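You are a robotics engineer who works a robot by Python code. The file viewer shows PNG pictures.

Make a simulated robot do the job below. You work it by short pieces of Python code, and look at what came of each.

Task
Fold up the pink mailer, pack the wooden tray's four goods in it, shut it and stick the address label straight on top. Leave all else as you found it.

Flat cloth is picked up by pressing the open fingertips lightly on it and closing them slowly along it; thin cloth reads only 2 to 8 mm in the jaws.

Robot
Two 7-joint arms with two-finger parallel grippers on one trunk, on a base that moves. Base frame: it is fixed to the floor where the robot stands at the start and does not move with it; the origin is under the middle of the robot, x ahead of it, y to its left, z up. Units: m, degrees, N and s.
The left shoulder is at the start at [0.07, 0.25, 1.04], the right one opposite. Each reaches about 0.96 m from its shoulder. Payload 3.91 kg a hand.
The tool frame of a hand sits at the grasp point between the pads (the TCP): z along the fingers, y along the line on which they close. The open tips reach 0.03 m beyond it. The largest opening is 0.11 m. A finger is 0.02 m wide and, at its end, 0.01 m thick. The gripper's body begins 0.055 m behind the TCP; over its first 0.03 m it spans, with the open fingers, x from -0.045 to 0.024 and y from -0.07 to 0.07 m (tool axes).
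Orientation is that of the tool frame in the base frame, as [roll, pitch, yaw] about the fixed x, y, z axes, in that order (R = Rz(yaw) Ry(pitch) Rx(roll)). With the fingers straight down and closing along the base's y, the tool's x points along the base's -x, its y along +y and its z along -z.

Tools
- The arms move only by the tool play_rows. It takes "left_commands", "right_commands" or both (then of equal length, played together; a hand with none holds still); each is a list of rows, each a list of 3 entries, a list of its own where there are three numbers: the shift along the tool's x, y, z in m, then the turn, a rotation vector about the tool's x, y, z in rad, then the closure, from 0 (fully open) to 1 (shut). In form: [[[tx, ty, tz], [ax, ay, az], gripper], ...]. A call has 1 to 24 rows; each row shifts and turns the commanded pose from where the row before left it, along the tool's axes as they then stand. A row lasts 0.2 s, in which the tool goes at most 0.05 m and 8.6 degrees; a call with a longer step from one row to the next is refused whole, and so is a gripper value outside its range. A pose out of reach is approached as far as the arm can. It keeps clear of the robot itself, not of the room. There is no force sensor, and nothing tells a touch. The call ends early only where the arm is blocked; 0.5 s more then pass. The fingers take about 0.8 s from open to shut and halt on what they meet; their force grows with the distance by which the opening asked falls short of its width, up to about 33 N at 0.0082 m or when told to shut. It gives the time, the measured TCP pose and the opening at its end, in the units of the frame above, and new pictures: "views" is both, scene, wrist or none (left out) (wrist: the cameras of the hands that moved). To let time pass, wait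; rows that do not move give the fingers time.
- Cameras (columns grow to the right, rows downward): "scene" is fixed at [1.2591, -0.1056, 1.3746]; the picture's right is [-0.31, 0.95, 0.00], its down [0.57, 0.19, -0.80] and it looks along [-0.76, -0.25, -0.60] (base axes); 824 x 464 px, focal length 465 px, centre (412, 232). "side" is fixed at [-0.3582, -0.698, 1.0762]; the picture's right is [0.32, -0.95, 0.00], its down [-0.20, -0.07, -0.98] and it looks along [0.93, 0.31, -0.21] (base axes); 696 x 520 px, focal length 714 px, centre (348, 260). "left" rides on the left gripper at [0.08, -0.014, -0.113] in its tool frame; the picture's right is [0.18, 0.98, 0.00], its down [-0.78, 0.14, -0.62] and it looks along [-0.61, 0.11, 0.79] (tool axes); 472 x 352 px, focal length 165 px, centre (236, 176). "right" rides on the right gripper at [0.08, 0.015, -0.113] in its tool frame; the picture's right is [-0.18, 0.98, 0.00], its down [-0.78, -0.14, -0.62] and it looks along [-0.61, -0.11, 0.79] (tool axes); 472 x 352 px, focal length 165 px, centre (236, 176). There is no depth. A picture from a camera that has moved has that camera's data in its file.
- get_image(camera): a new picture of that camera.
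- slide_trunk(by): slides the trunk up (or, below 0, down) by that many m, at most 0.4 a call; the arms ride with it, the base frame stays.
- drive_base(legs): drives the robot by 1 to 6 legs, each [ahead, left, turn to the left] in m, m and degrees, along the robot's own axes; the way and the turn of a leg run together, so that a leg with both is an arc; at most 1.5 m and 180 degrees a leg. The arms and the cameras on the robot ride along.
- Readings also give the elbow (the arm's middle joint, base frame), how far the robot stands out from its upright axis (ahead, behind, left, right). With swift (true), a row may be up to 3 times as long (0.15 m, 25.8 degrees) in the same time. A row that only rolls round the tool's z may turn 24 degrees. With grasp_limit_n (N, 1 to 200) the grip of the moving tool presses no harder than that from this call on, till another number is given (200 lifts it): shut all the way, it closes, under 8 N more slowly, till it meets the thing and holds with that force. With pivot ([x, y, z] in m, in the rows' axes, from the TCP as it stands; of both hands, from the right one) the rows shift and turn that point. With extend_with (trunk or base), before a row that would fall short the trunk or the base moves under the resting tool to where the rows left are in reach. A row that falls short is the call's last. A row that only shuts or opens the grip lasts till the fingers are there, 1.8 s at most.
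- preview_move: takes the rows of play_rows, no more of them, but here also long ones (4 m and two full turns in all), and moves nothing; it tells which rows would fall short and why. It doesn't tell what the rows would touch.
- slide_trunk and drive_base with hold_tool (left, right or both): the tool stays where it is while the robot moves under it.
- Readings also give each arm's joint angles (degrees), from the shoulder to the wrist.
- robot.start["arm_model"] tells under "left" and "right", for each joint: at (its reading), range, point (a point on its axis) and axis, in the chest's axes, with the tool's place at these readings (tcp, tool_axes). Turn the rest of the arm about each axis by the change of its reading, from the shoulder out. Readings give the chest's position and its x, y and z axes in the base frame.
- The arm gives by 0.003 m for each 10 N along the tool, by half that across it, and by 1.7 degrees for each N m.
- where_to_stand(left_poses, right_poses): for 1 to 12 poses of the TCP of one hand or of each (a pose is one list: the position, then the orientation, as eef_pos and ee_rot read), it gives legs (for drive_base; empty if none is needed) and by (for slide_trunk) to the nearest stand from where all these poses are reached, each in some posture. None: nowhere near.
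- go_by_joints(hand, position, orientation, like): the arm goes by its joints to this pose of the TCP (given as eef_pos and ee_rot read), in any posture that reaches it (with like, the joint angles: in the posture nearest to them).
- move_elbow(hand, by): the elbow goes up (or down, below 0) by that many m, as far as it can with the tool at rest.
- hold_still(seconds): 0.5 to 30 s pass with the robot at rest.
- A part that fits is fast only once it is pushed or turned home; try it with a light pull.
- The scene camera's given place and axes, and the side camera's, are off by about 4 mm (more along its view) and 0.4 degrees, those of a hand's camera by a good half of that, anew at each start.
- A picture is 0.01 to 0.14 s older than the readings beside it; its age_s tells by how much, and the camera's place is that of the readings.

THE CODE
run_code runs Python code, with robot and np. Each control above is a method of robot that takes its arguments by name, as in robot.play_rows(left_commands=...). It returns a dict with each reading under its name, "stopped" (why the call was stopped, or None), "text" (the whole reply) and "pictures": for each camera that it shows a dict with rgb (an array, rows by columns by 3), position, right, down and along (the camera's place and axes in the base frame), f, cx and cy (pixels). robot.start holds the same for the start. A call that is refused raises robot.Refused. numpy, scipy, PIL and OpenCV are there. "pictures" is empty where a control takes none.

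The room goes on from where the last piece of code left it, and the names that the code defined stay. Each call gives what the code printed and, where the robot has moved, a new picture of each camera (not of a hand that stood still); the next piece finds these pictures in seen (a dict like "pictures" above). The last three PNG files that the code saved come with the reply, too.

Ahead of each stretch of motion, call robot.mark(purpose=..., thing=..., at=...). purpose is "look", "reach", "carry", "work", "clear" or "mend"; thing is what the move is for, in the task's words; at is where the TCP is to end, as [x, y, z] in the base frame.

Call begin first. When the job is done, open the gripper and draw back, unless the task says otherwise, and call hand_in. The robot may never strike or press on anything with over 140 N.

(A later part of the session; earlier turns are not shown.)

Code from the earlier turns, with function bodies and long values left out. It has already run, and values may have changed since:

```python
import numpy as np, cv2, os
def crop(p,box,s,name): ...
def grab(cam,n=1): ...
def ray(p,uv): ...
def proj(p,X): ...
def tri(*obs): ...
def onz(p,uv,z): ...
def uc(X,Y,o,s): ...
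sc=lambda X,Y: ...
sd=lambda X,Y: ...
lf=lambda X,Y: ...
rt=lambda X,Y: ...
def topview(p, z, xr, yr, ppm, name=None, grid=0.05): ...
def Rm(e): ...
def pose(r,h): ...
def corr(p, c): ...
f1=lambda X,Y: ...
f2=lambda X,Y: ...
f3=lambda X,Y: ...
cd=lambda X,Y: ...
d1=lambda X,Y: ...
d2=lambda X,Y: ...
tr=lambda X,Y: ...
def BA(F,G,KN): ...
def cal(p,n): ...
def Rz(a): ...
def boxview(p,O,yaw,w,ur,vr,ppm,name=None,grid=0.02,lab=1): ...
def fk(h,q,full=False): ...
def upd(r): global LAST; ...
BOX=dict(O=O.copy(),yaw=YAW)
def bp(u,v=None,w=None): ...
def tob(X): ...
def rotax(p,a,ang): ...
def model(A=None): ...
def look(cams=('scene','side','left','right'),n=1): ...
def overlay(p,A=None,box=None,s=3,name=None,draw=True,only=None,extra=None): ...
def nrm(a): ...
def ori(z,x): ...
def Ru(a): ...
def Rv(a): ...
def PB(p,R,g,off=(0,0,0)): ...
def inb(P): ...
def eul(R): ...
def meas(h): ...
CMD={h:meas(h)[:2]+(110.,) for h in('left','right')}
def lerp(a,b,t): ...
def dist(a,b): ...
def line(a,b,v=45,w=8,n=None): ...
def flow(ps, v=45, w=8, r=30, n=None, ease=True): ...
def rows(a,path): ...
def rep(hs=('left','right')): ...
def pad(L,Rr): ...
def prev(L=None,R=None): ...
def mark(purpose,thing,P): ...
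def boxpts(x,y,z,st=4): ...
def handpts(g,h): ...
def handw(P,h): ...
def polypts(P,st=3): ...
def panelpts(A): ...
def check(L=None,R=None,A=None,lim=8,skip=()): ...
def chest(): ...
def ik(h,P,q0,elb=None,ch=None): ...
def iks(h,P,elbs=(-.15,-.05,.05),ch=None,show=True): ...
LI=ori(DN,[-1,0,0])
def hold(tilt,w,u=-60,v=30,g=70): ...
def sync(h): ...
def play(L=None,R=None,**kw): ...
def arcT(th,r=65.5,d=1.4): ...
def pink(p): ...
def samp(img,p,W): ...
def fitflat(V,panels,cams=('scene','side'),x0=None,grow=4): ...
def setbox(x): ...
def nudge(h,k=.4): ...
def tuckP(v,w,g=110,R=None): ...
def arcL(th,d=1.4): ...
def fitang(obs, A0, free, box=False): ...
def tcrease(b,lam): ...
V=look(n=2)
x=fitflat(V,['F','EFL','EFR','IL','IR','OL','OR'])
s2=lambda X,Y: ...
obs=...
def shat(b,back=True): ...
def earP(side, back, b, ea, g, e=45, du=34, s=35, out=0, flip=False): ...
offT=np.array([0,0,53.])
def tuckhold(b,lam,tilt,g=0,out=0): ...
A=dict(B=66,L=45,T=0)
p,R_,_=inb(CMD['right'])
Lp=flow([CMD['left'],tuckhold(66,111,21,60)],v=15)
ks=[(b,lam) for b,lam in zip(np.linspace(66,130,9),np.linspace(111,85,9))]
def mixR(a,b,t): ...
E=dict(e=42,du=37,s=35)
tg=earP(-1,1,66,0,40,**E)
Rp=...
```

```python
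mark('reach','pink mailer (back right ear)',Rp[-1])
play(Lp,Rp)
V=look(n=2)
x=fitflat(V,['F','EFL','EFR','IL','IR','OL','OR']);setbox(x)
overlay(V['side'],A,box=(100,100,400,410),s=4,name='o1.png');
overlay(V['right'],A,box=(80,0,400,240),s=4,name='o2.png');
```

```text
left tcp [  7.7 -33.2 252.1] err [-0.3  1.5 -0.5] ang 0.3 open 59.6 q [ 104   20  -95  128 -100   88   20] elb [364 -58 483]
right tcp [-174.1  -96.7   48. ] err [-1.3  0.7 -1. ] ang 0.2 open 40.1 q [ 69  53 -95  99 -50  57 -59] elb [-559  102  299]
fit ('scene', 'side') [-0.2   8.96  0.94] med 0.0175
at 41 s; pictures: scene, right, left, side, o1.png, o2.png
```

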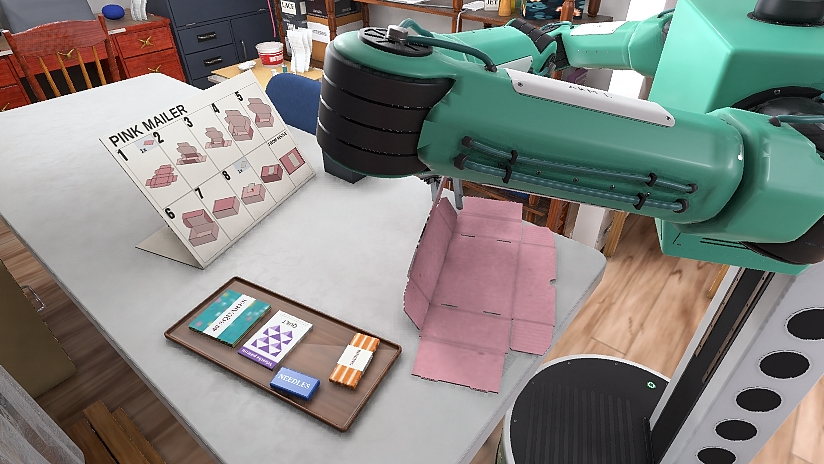

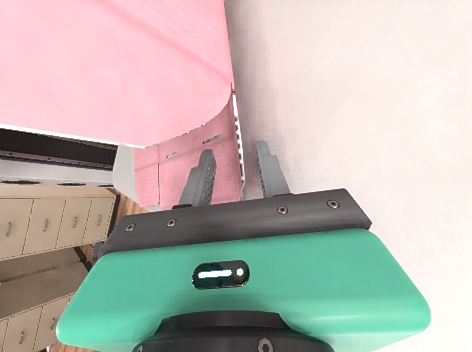

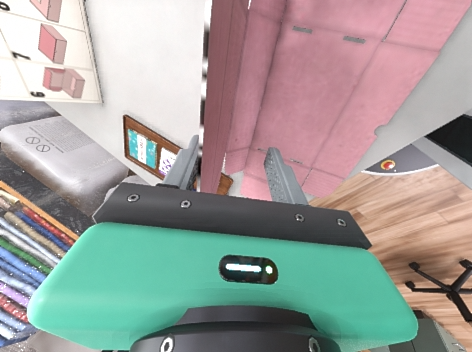

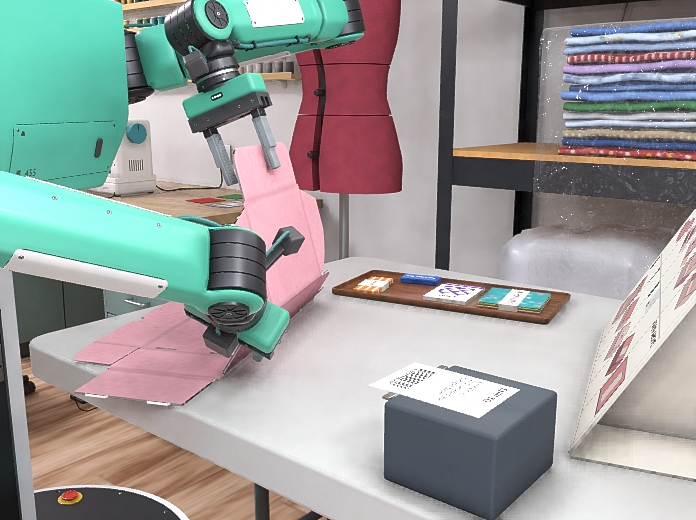

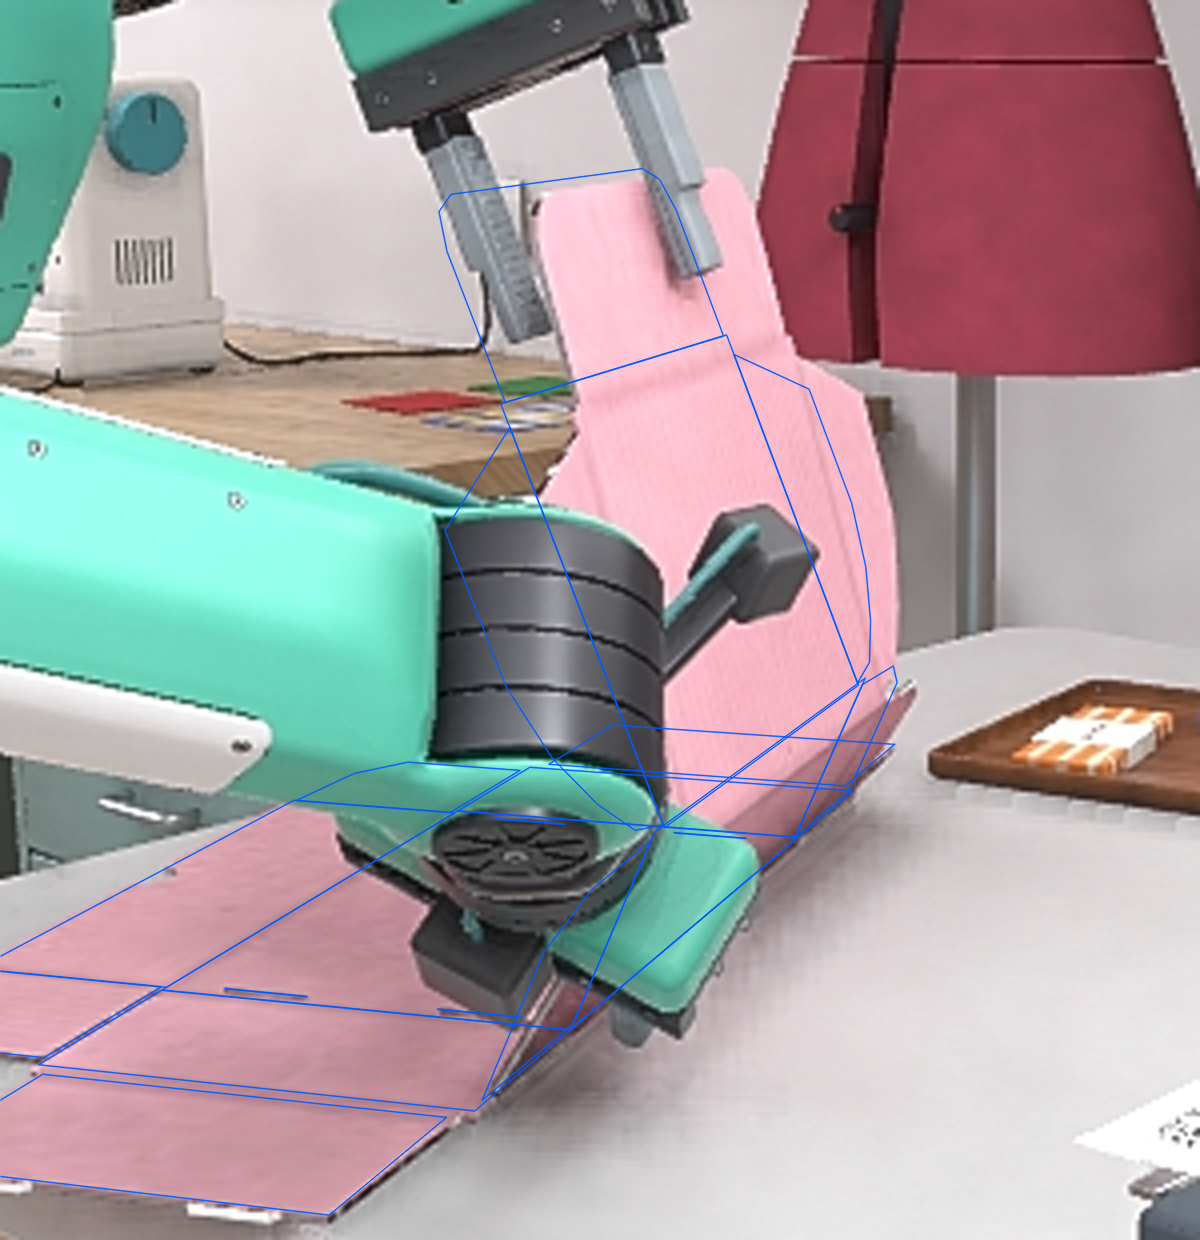

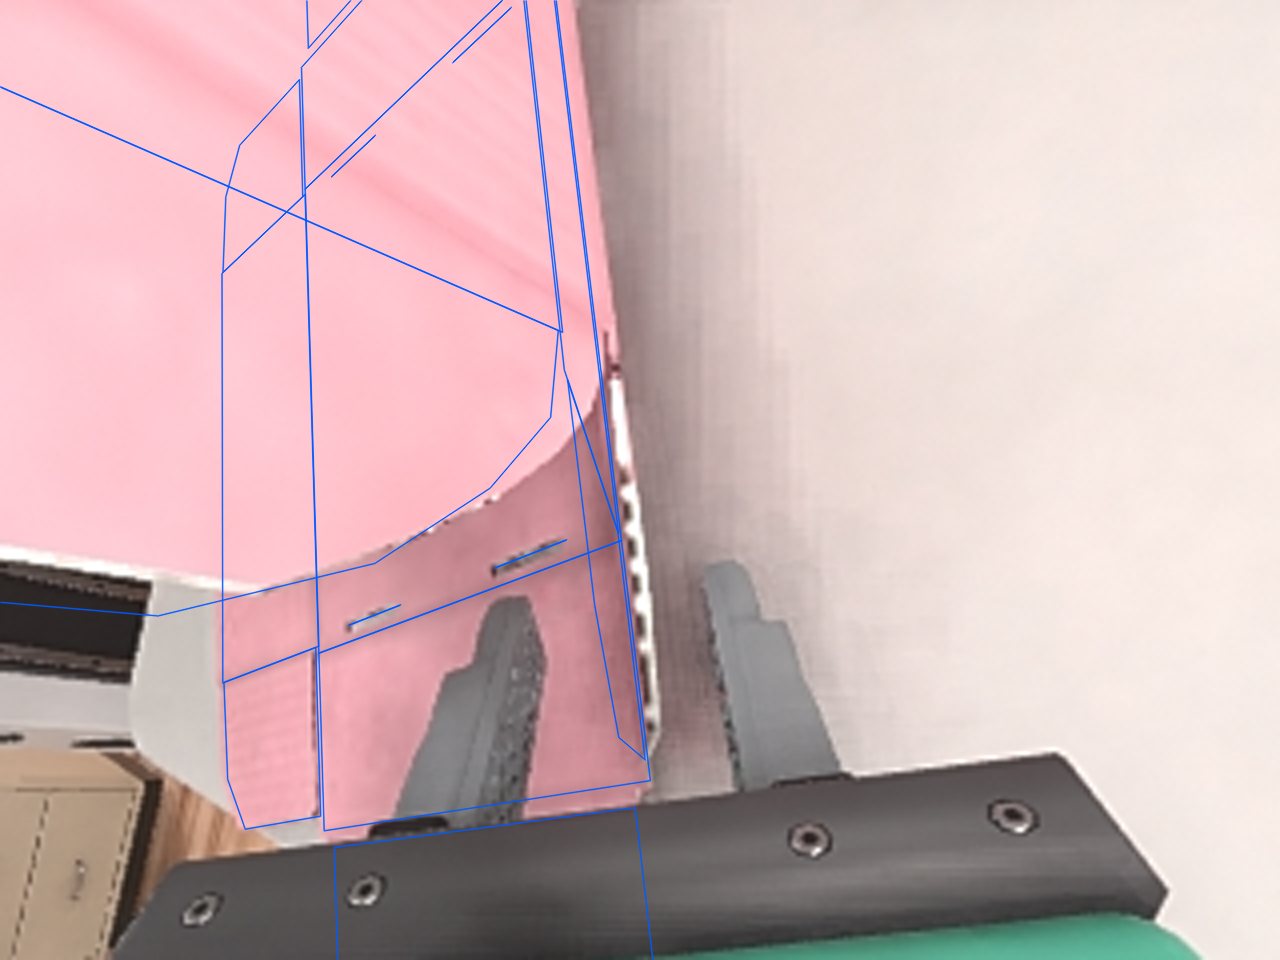

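```python
nudge('right',.6);nudge('left',.3)
mark('reach','pink mailer (pinch flap and back ear)',CMD['right'])
P=CMD['left'];play([(P[0],P[1],0.)],grasp_limit_n=12)
play(None,[earP(-1,1,66,0,40,**E),earP(-1,1,66,0,0,**E)][1:])
ks=[(69,109),(75,105),(82,101),(89,97),(96,94),(103,91),(108,89),(110,88)]
Lp=[tuckhold(b,l,l-90) for b,l in ks];Rp=[earP(-1,1,b,0,0,**E) for b,l in ks]
mark('work','pink mailer (over-bend the back wall)',Rp[-1])
play(Lp,Rp)
A=dict(B=110,L=-22,T=0)
V=look(n=2)
overlay(V['side'],A,box=(100,100,400,410),s=4,name='o1.png');
overlay(V['scene'],A,box=(370,150,590,410),s=4,name='o2.png');
```

```text
left tcp [  8.5 -35.3 251.8] err [-0.3  0.7 -0.7] ang 0.3 open 2.2 q [ 104   20  -95  128 -100   88   20] elb [366 -57 481]
right tcp [-171.9  -97.1   51. ] err [0.9 0.3 2. ] ang 0.8 open 2.4 q [ 69  53 -95  99 -49  57 -59] elb [-558  100  299]
left tcp [  7.5 -55.4 271.8] err [-0.5  0.7  4.2] ang 0.3 open 2.2 q [100  22 -89 114 -78  90   3] elb [382 -61 457]
right tcp [-173.9  -56.3   53.2] err [-1.1 -0.1  2.7] ang 0.3 open 2.1 q [  68   65 -102  122  -90   21  -59] elb [-602  169  320]
at 48 s; pictures: scene, right, left, side, o1.png, o2.png
```

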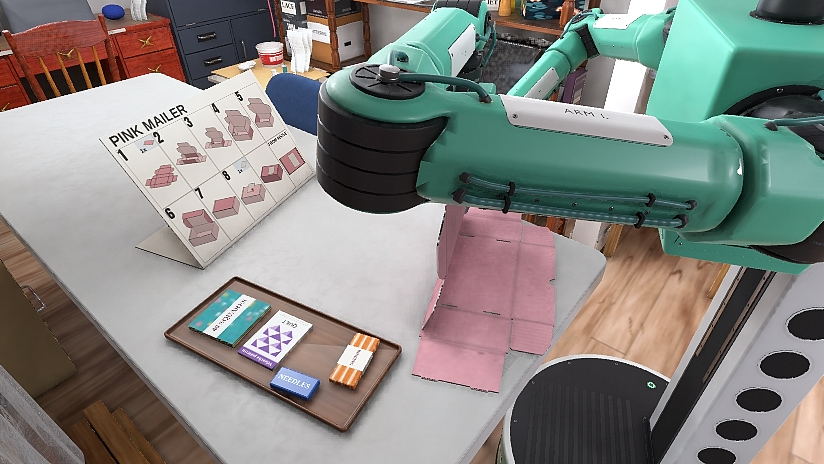

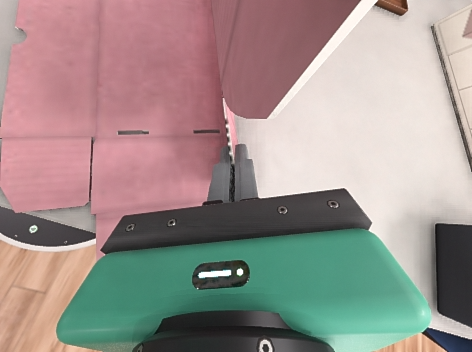

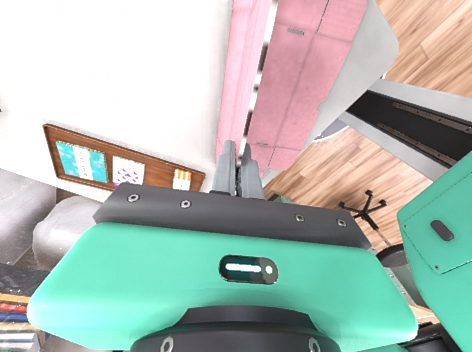

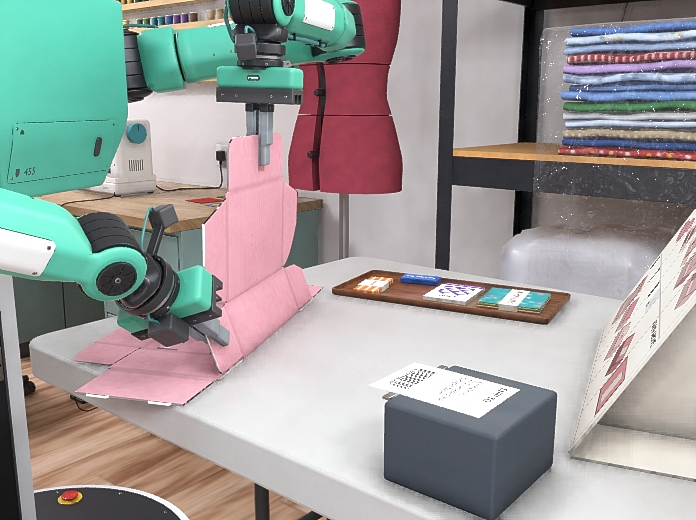

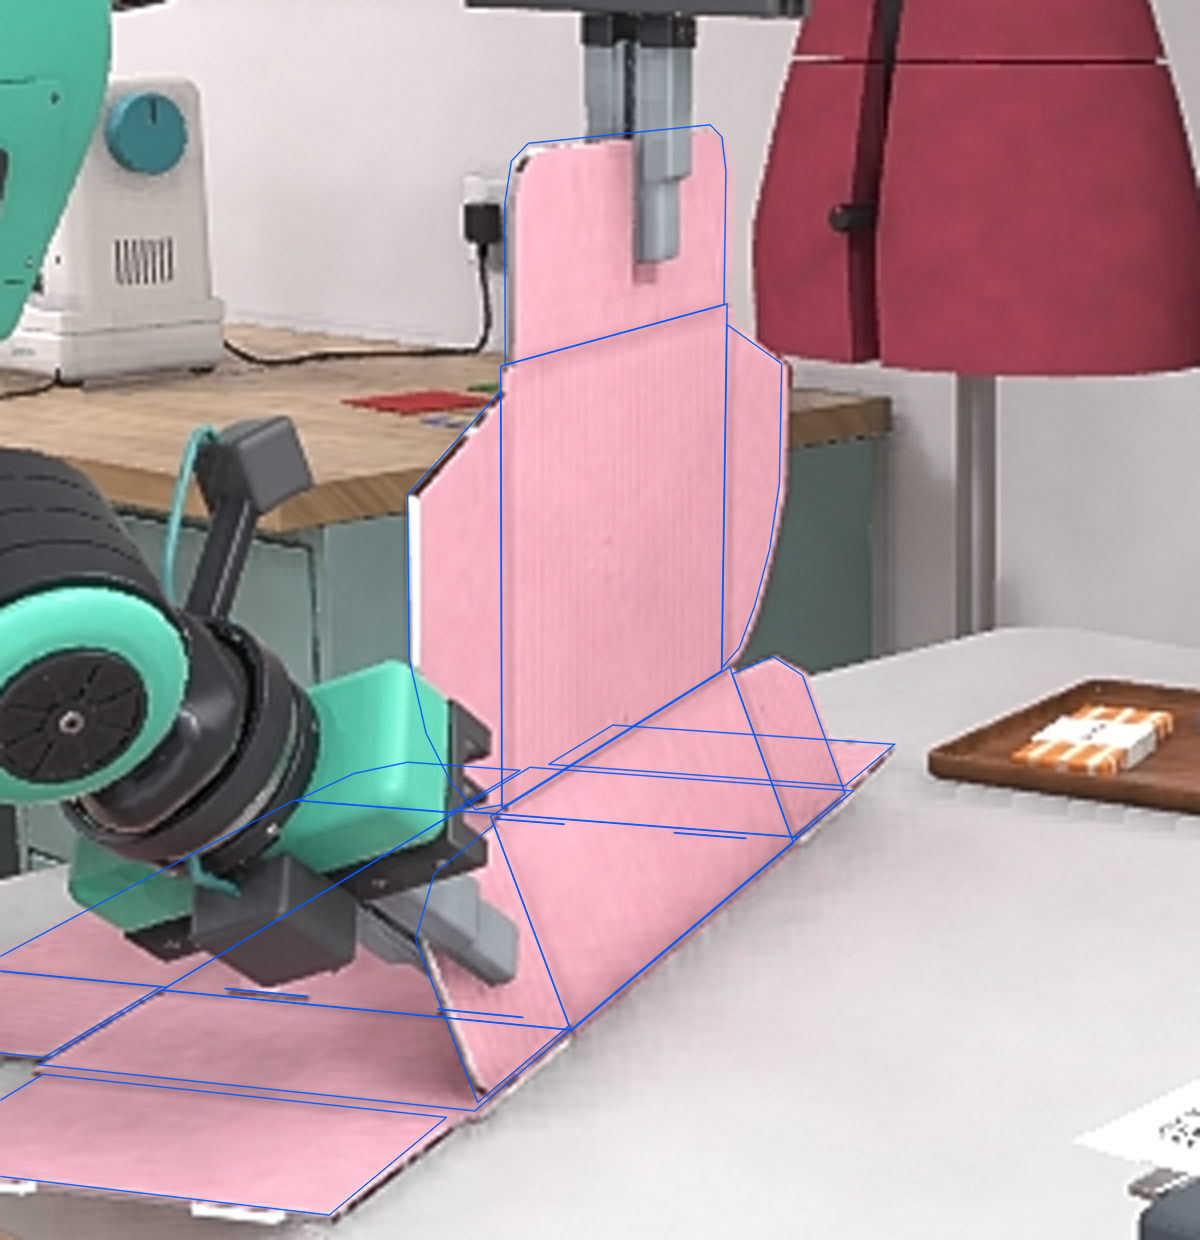

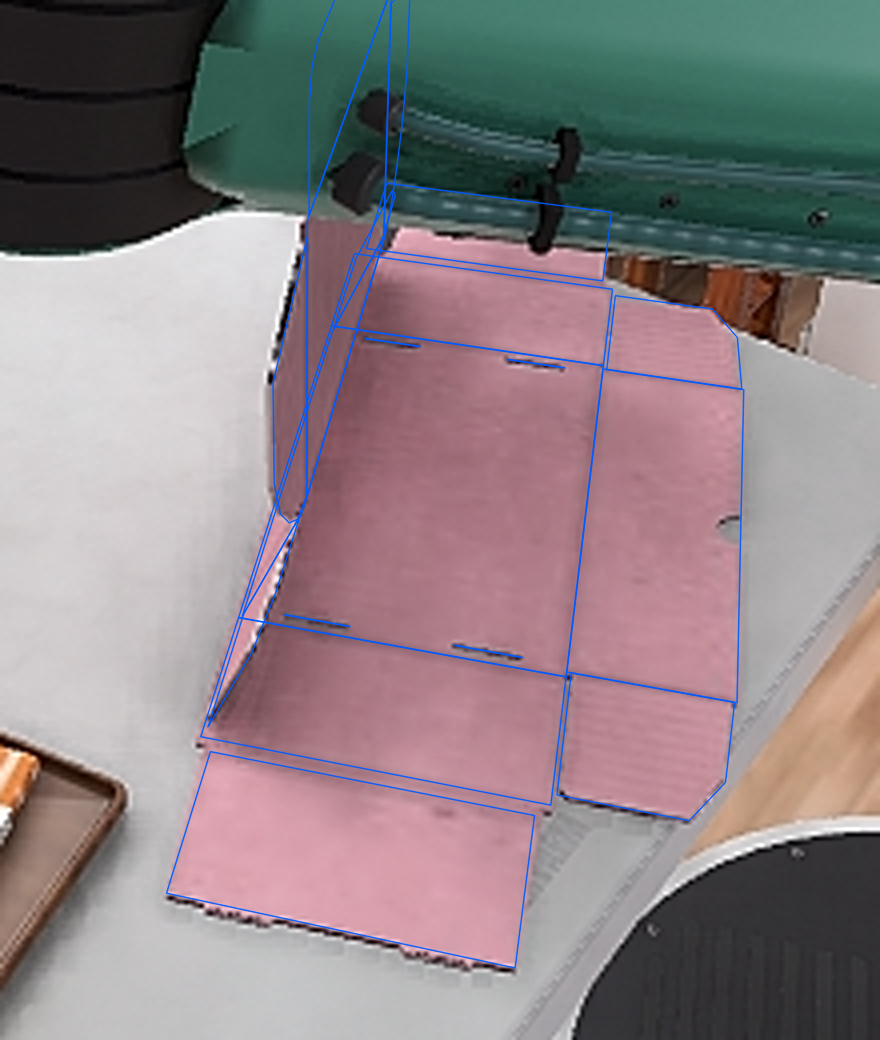

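```python
def th2(b,l,g=0):
    P=tuckhold(b,l,l-90,g);return (P[0]+[0,0,.004],P[1],P[2])
ks=[(115,87),(122,86),(127,86),(130,86),(130,86),(130,86),(126,86),(119,86),(111,86),(103,86),(95,86),(90,86),(88,86)]
Lp=[th2(b,l) for b,l in ks];Rp=[earP(-1,1,b,0,0,**E) for b,l in ks]
mark('work','pink mailer (over-bend the back wall)',Rp[-1])
ok=play(Lp[:5],Rp[:5])
V=look(('side',),1);overlay(V['side'],dict(B=130,L=-44),box=(100,100,400,410),s=3,name='o3.png');
if ok:
    play(Lp[6:]+[th2(88,86,110)],Rp[6:]+[earP(-1,1,88,0,60,**E)])
A=dict(B=88,L=-2,T=0)
V=look(n=2)
overlay(V['side'],A,box=(100,100,400,410),s=4,name='o1.png');
overlay(V['right'],A,box=(80,0,400,240),s=4,name='o2.png');
```

```text
left tcp [  6.7 -38.9 258.4] err [-1.3  1.3  0.2] ang 0.3 open 2.2 q [ 99  22 -90 116 -77  89   5] elb [383 -60 449]
right tcp [-174.5  -42.9   43.6] err [-1.7 -3.3  2.7] ang 0.1 open 2.3 q [  46   68  -86  126 -136   12  -38] elb [-613  219  276]
left tcp [  6.9 -92.8 276.5] err [-1.1 -1.3  0.7] ang 0.7 open 109.6 q [100  22 -89 107 -76  91  -3] elb [379 -59 453]
right tcp [-173.3  -77.9   54.5] err [-0.5 -1.   0.8] ang 0.5 open 59.2 q [  75   60 -105  112  -60   36  -66] elb [-586  128  326]
at 52 s; pictures: scene, right, left, side, o3.png, o1.png, o2.png
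```

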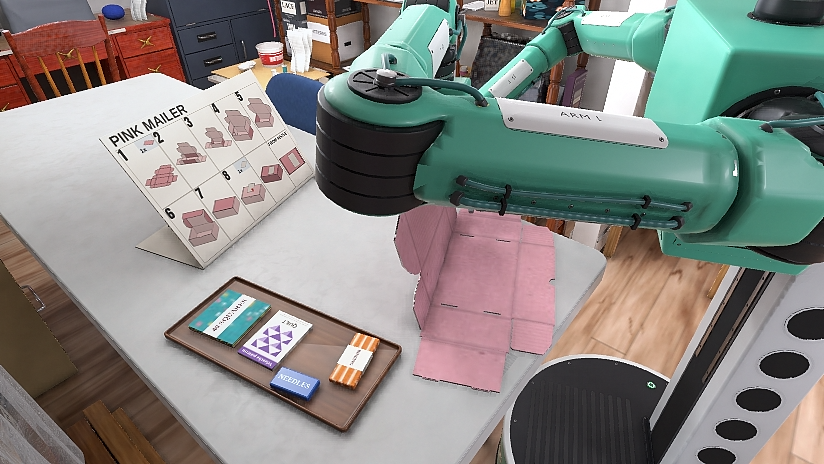

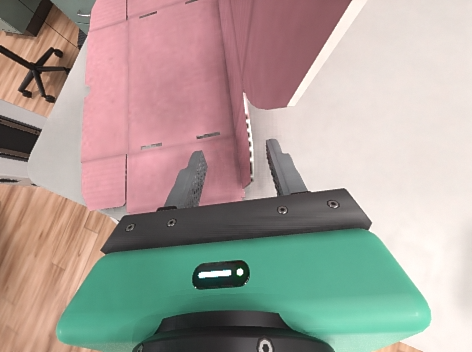

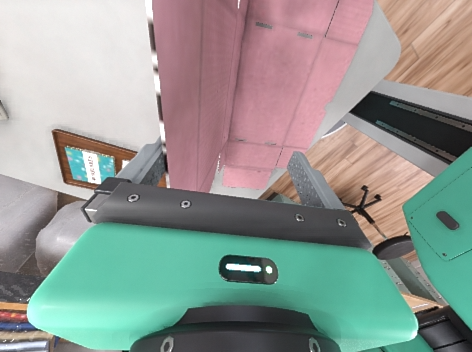

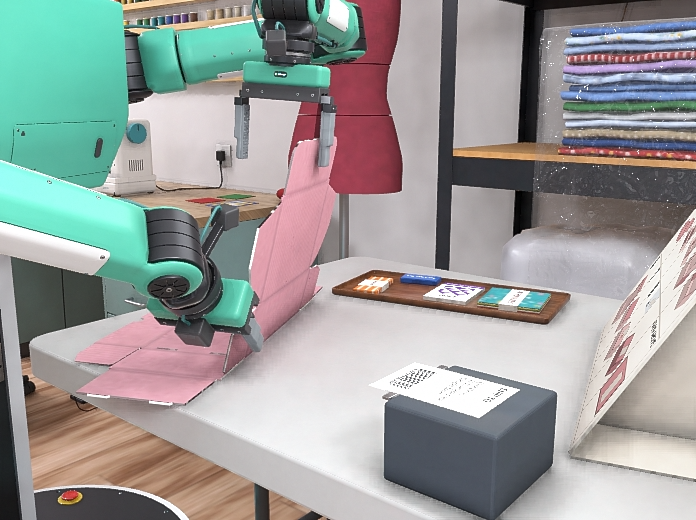

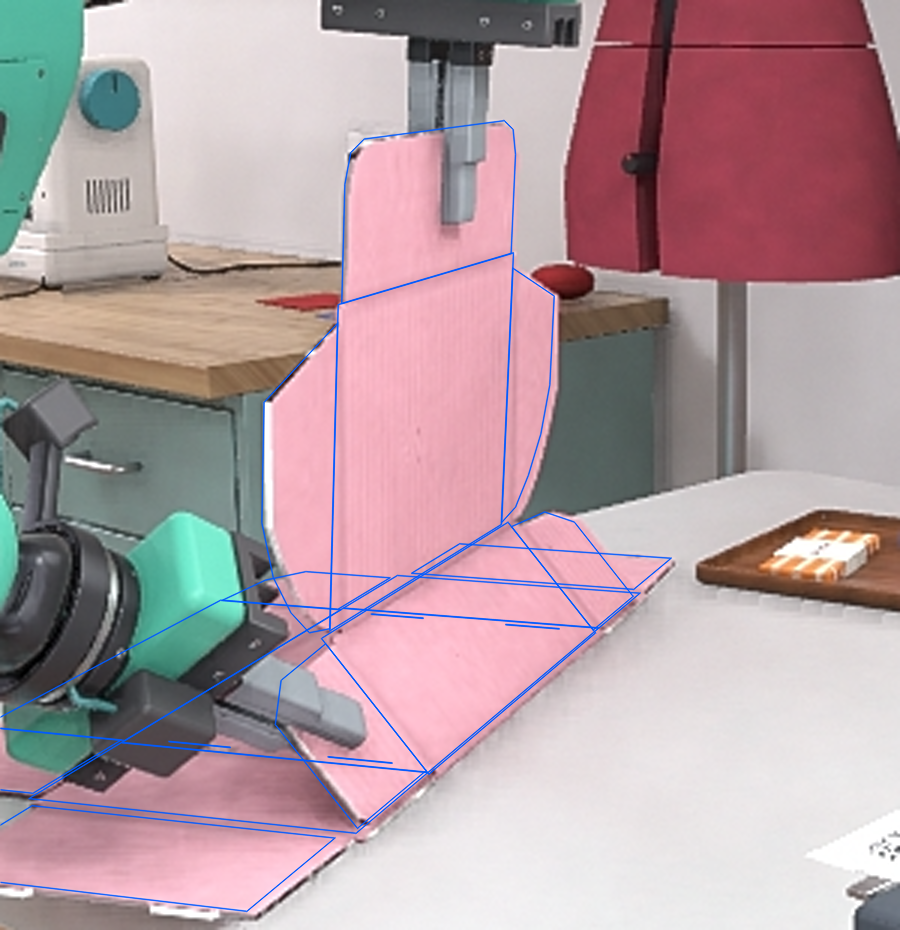

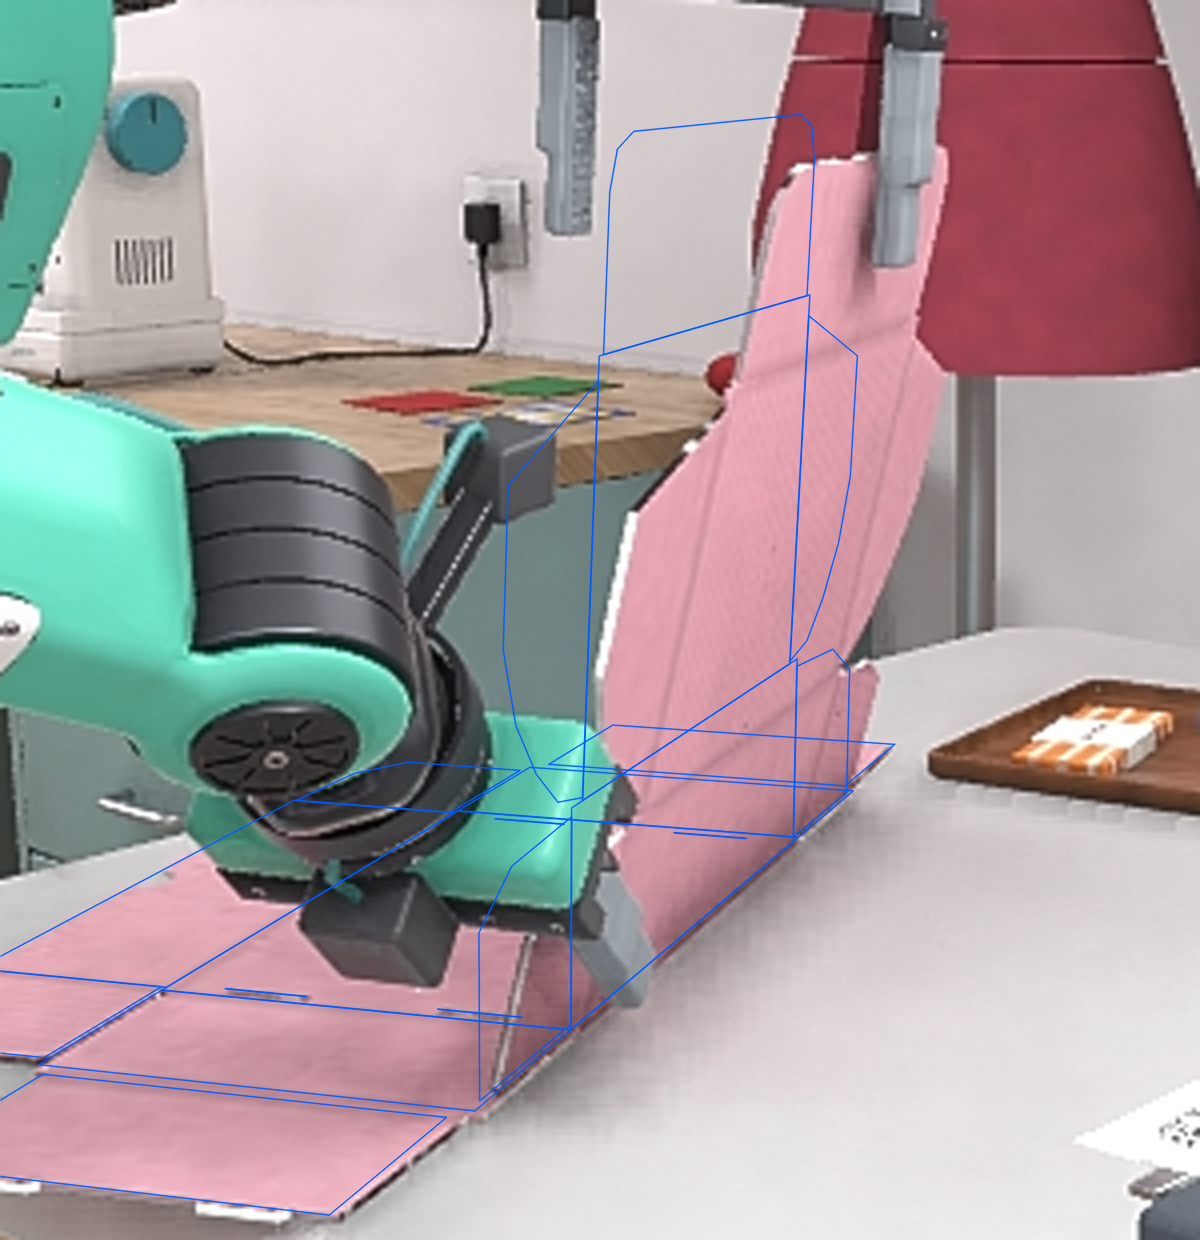

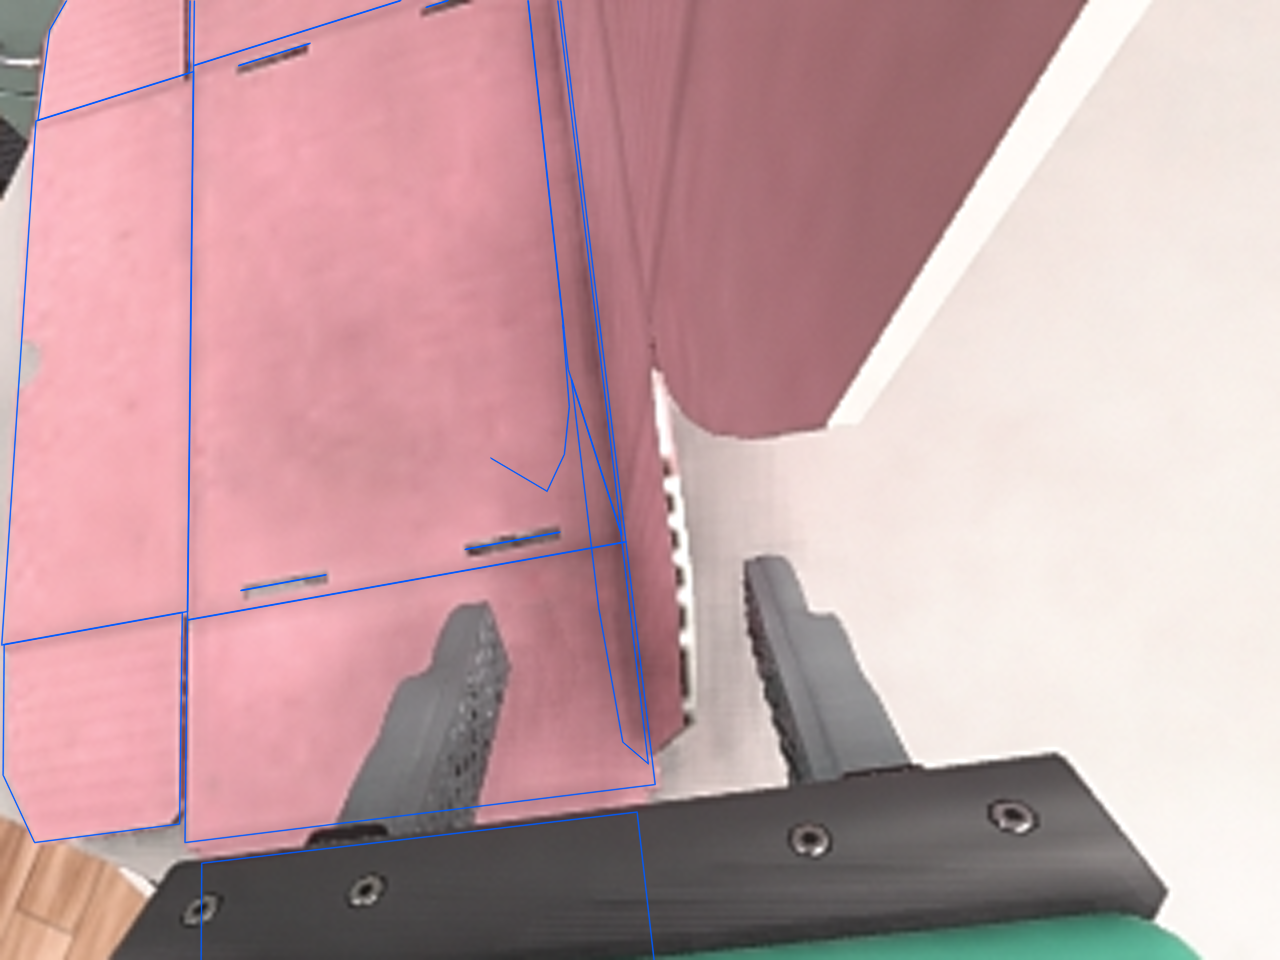

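```python
x=fitflat(V,['F','EFL','EFR','IL','IR','OL','OR']);setbox(x)
A=dict(B=90,L=-10)
RA=earP(-1,1,90,0,0,**E)
def frontP(v,w,g,lean=3,u=-98): return PB((u,v,w),Ru(-lean)@LI,g,off=(0,g/2,30))
def arcF(th,r,g,lean=3,d=1.4,n=0): 
    t=np.radians(th);return frontP(75+r*np.cos(t)+n*np.sin(t),-1.3+r*np.sin(t)-d-n*np.cos(t),g,lean)
p,R_,_=inb(CMD['left'])
Lp=flow([CMD['left'],PB(p+[0,0,55],R_,110),PB([-20,40,300],R_,90),frontP(156,110,70),frontP(156,16,70)],r=50)
print(len(Lp));check(Lp,[RA],A,lim=15);prev(Lp)
ths=[0,30,60,85,100,120,140,158]
check([arcF(t,72 if t<90 else 52,70 if t<90 else 40,3 if t<110 else 10) for t in ths],[RA],[dict(A,F=t) for t in ths],lim=15)
for t in(0,85,158): iks('left',arcF(t,72 if t<90 else 52,70 if t<90 else 40),(0.,))
```

```text
fit ('scene', 'side') [-0.49  8.42  1.4 ] med 0.0168
12
clear: {'L-R': (109.4, 11), ('R', 'f+', 'EBR'): (0.1, 11), ('R', 'f-', 'EBR'): (0.1, 11), ('R', 'cam', 'DR'): (14.7, 0), ('L', 'f-', 'T'): (7.2, 1)}
preview: every row is in reach
clear: {'L-R': (41.1, 7), ('L', 'f+', 'table'): (-0.7, 0), ('L', 'f+', 'F'): (0.5, 4), ('L', 'f+', 'EFR'): (5.5, 2), ('L', 'f-', 'table'): (3.5, 0), ('L', 'f-', 'base'): (2.3, 0), ('L', 'f-', 'F'): (2.3, 0), ('L', 'f-', 'EFR'): (5.9, 0), ('L', 'f-', 'OR'): (8.8, 0), ('R', 'f+', 'EBR'): (0.1, 7), ('R', 'f-', 'EBR'): (0.1, 7), ('R', 'cam', 'DR'): (14.7, 0)}
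left [  91   -9 -119  117 -105   66   42] err 0.0 [165 -76 386]
left [  91    1 -106  115  -99   77   28] err 0.0 [230 -86 386]
left [  91    0 -114  108 -100   68   22] err 0.0 [225 -86 386]
at 52 s; pictures: scene, side
```

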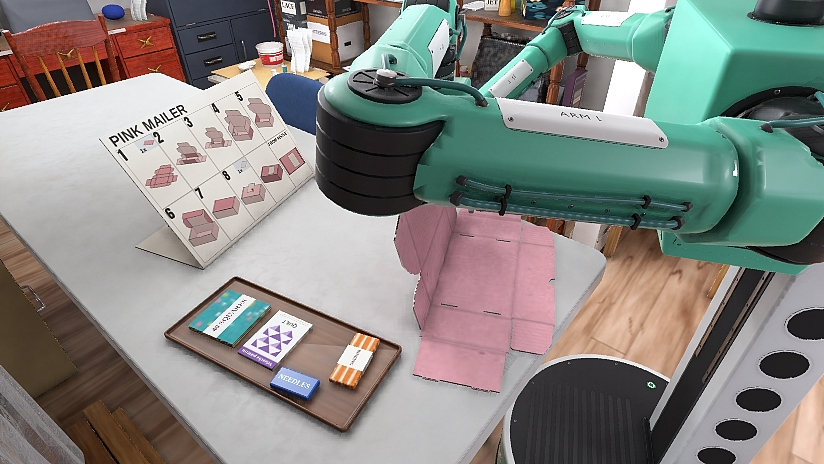

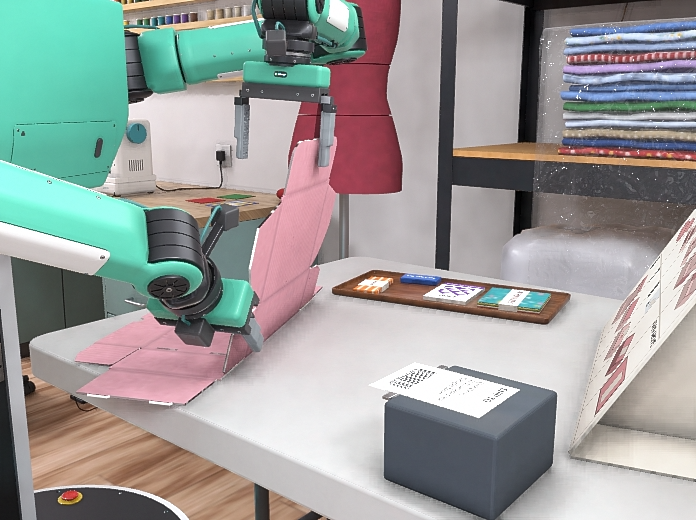

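```python
mark('reach','pink mailer (hold the back wall upright by its ear)',RA)
P=earP(-1,1,88,0,0,**E);RA=(RA[0]-[0,0,.0005],RA[1],0.)
play(None,[P,RA])
Lp=flow([CMD['left'],PB(p+[0,0,68],R_,110),PB([-20,40,315],R_,90),frontP(156,110,70),frontP(156,16,70)],r=45)
mark('reach','pink mailer (front wall edge)',Lp[-1])
play(Lp)
V=look(n=2)
x=fitflat(V,['F','EFL','EFR','IL','IR','OL','OR']);setbox(x)
overlay(V['side'],A,box=(50,100,400,410),s=3,name='o1.png');
a=boxview(V['left'],BOX['O'],BOX['yaw'],0,(-.2,-.0),(-.02,.19),5000,'b1.png',grid=.01)
overlay(V['right'],A,box=(0,0,400,240),s=3,name='o2.png');
```

```text
right tcp [-172.5  -75.    54.7] err [0.3 0.  1.4] ang 0.4 open 2.3 q [  75   60 -105  113  -62   35  -66] elb [-583  133  329]
left tcp [-99.6 121.6  50.7] err [-1.6 -1.   2.9] ang 0.3 open 73.4 q [  89   -7 -114  119 -105   72   42] elb [178 -78 376]
fit ('scene', 'side') [ 2.23  3.64 -0.61] med 0.0291
at 55 s; pictures: scene, right, left, side, o1.png, b1.png, o2.png
```

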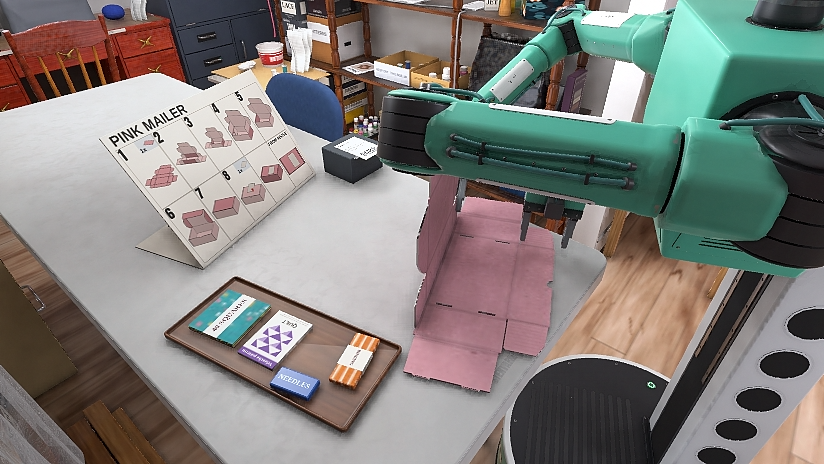

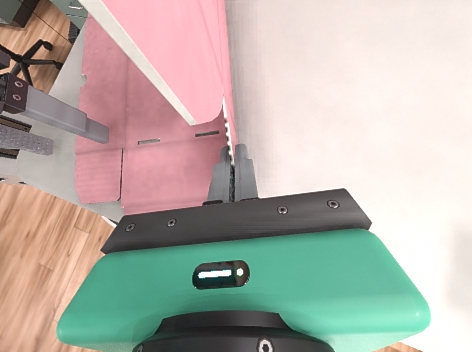

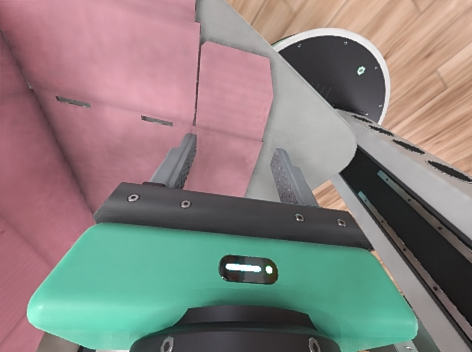

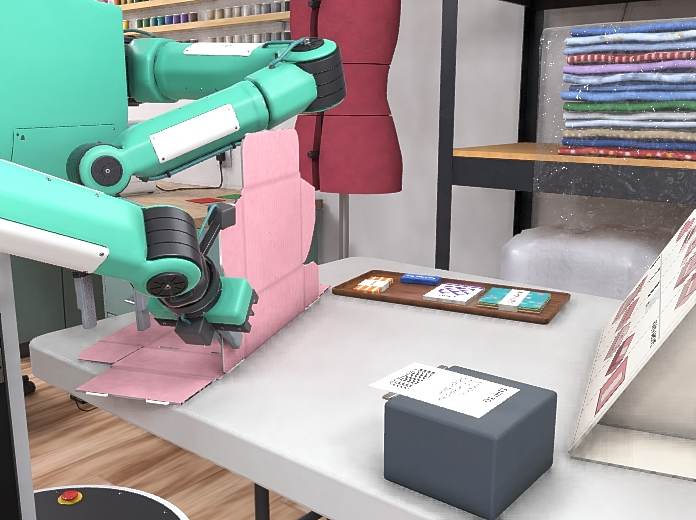

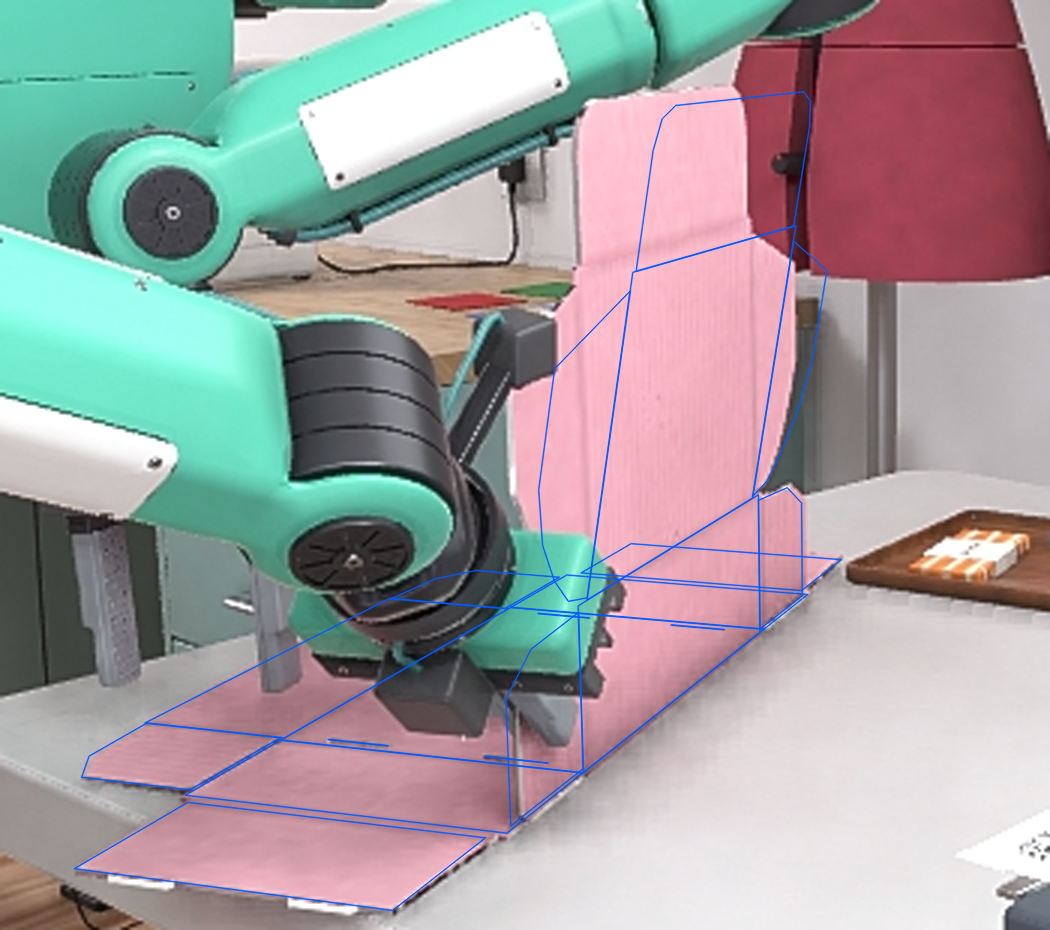

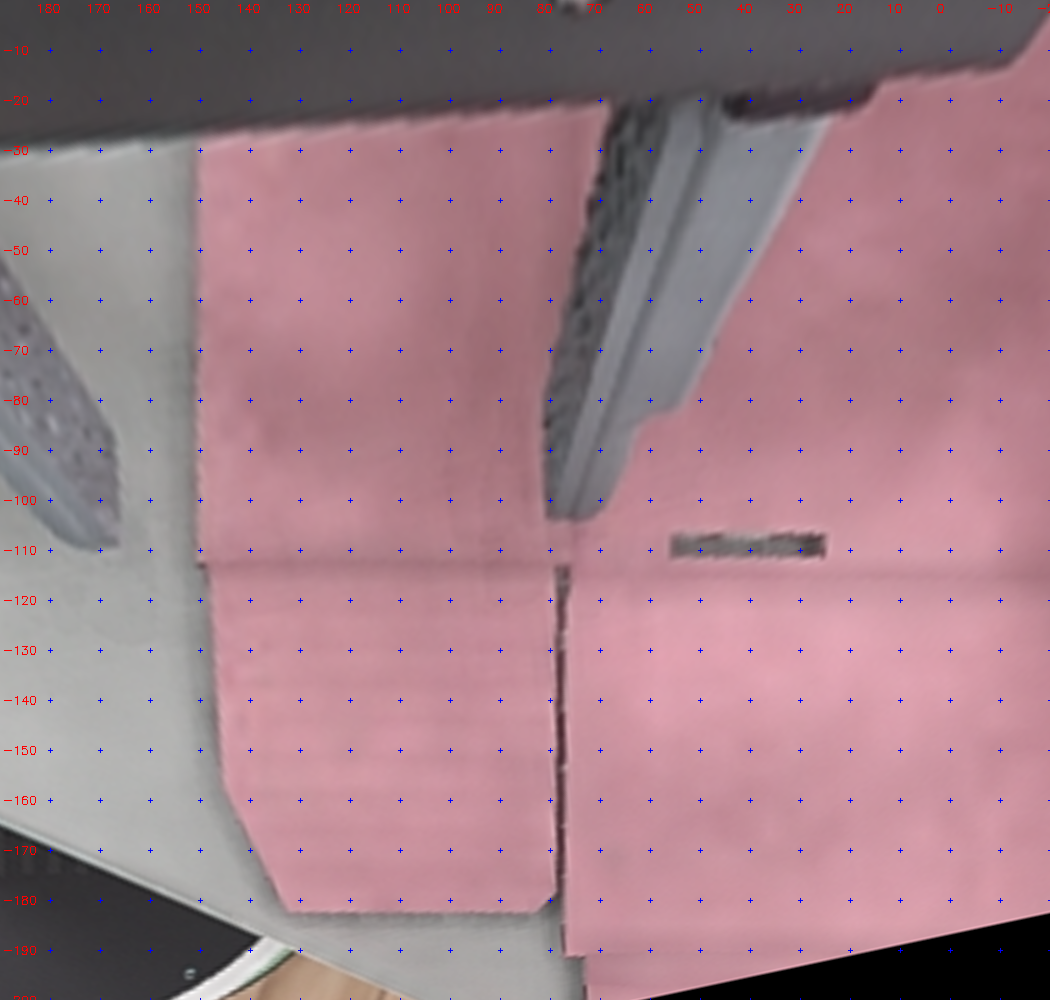

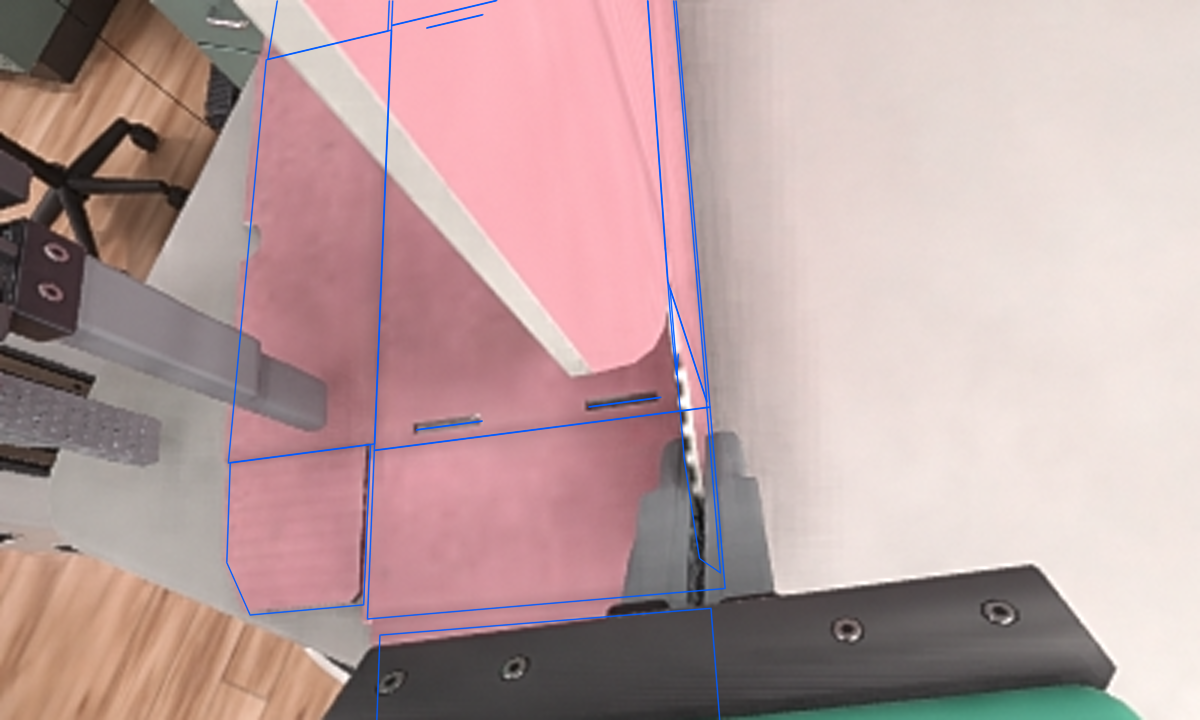

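```python
r=upd(robot.hold_still(seconds=0.5));rep();print(r['chest position'])
V=look(n=2)
a=boxview(V['left'],BOX['O'],BOX['yaw'],0,(-.2,-.0),(-.02,.19),5000,None,grid=0).astype(float)
ch=a[...,0]-a[...,1]
for u in(-40,-70,-100):
    r0=int((0-u)*5);prof=ch[r0-10:r0+10].mean(0);vs=190-np.arange(len(prof))/5
    m=(vs<160)&(vs>140);d=np.gradient(cv2.GaussianBlur(prof[None],(0,0),2)[0]);print(u,'edge',vs[m][np.argmax(d[m])])
m=meas('left');print(proj(V['left'],np.array([m[0]+m[1]@[.01,s*(m[2]/2000+.001),.03] for s in(-1,1)])))
crop(V['left'],(170,120,310,210),9,'o1.png')
```

```text
left tcp [-105.6  123.8   50.5] err [-0.9 -0.2  2.7] ang 0.3 open 70.8 q [  89   -7 -113  119 -105   72   42] elb [177 -67 371]
right tcp [-172.7  -76.4   54.7] err [-0.1 -0.3  1.4] ang 0.4 open 2.1 q [  77   60 -107  113  -61   35  -66] elb [-588  118  330]
[0.5334, 0.1866, 1.1365]
-40 edge 151.2
-70 edge 151.0
-100 edge 150.8
[[196.2436 135.4882]
 [272.9821 148.1098]]
at 56 s; pictures: scene, left, side, o1.png
```

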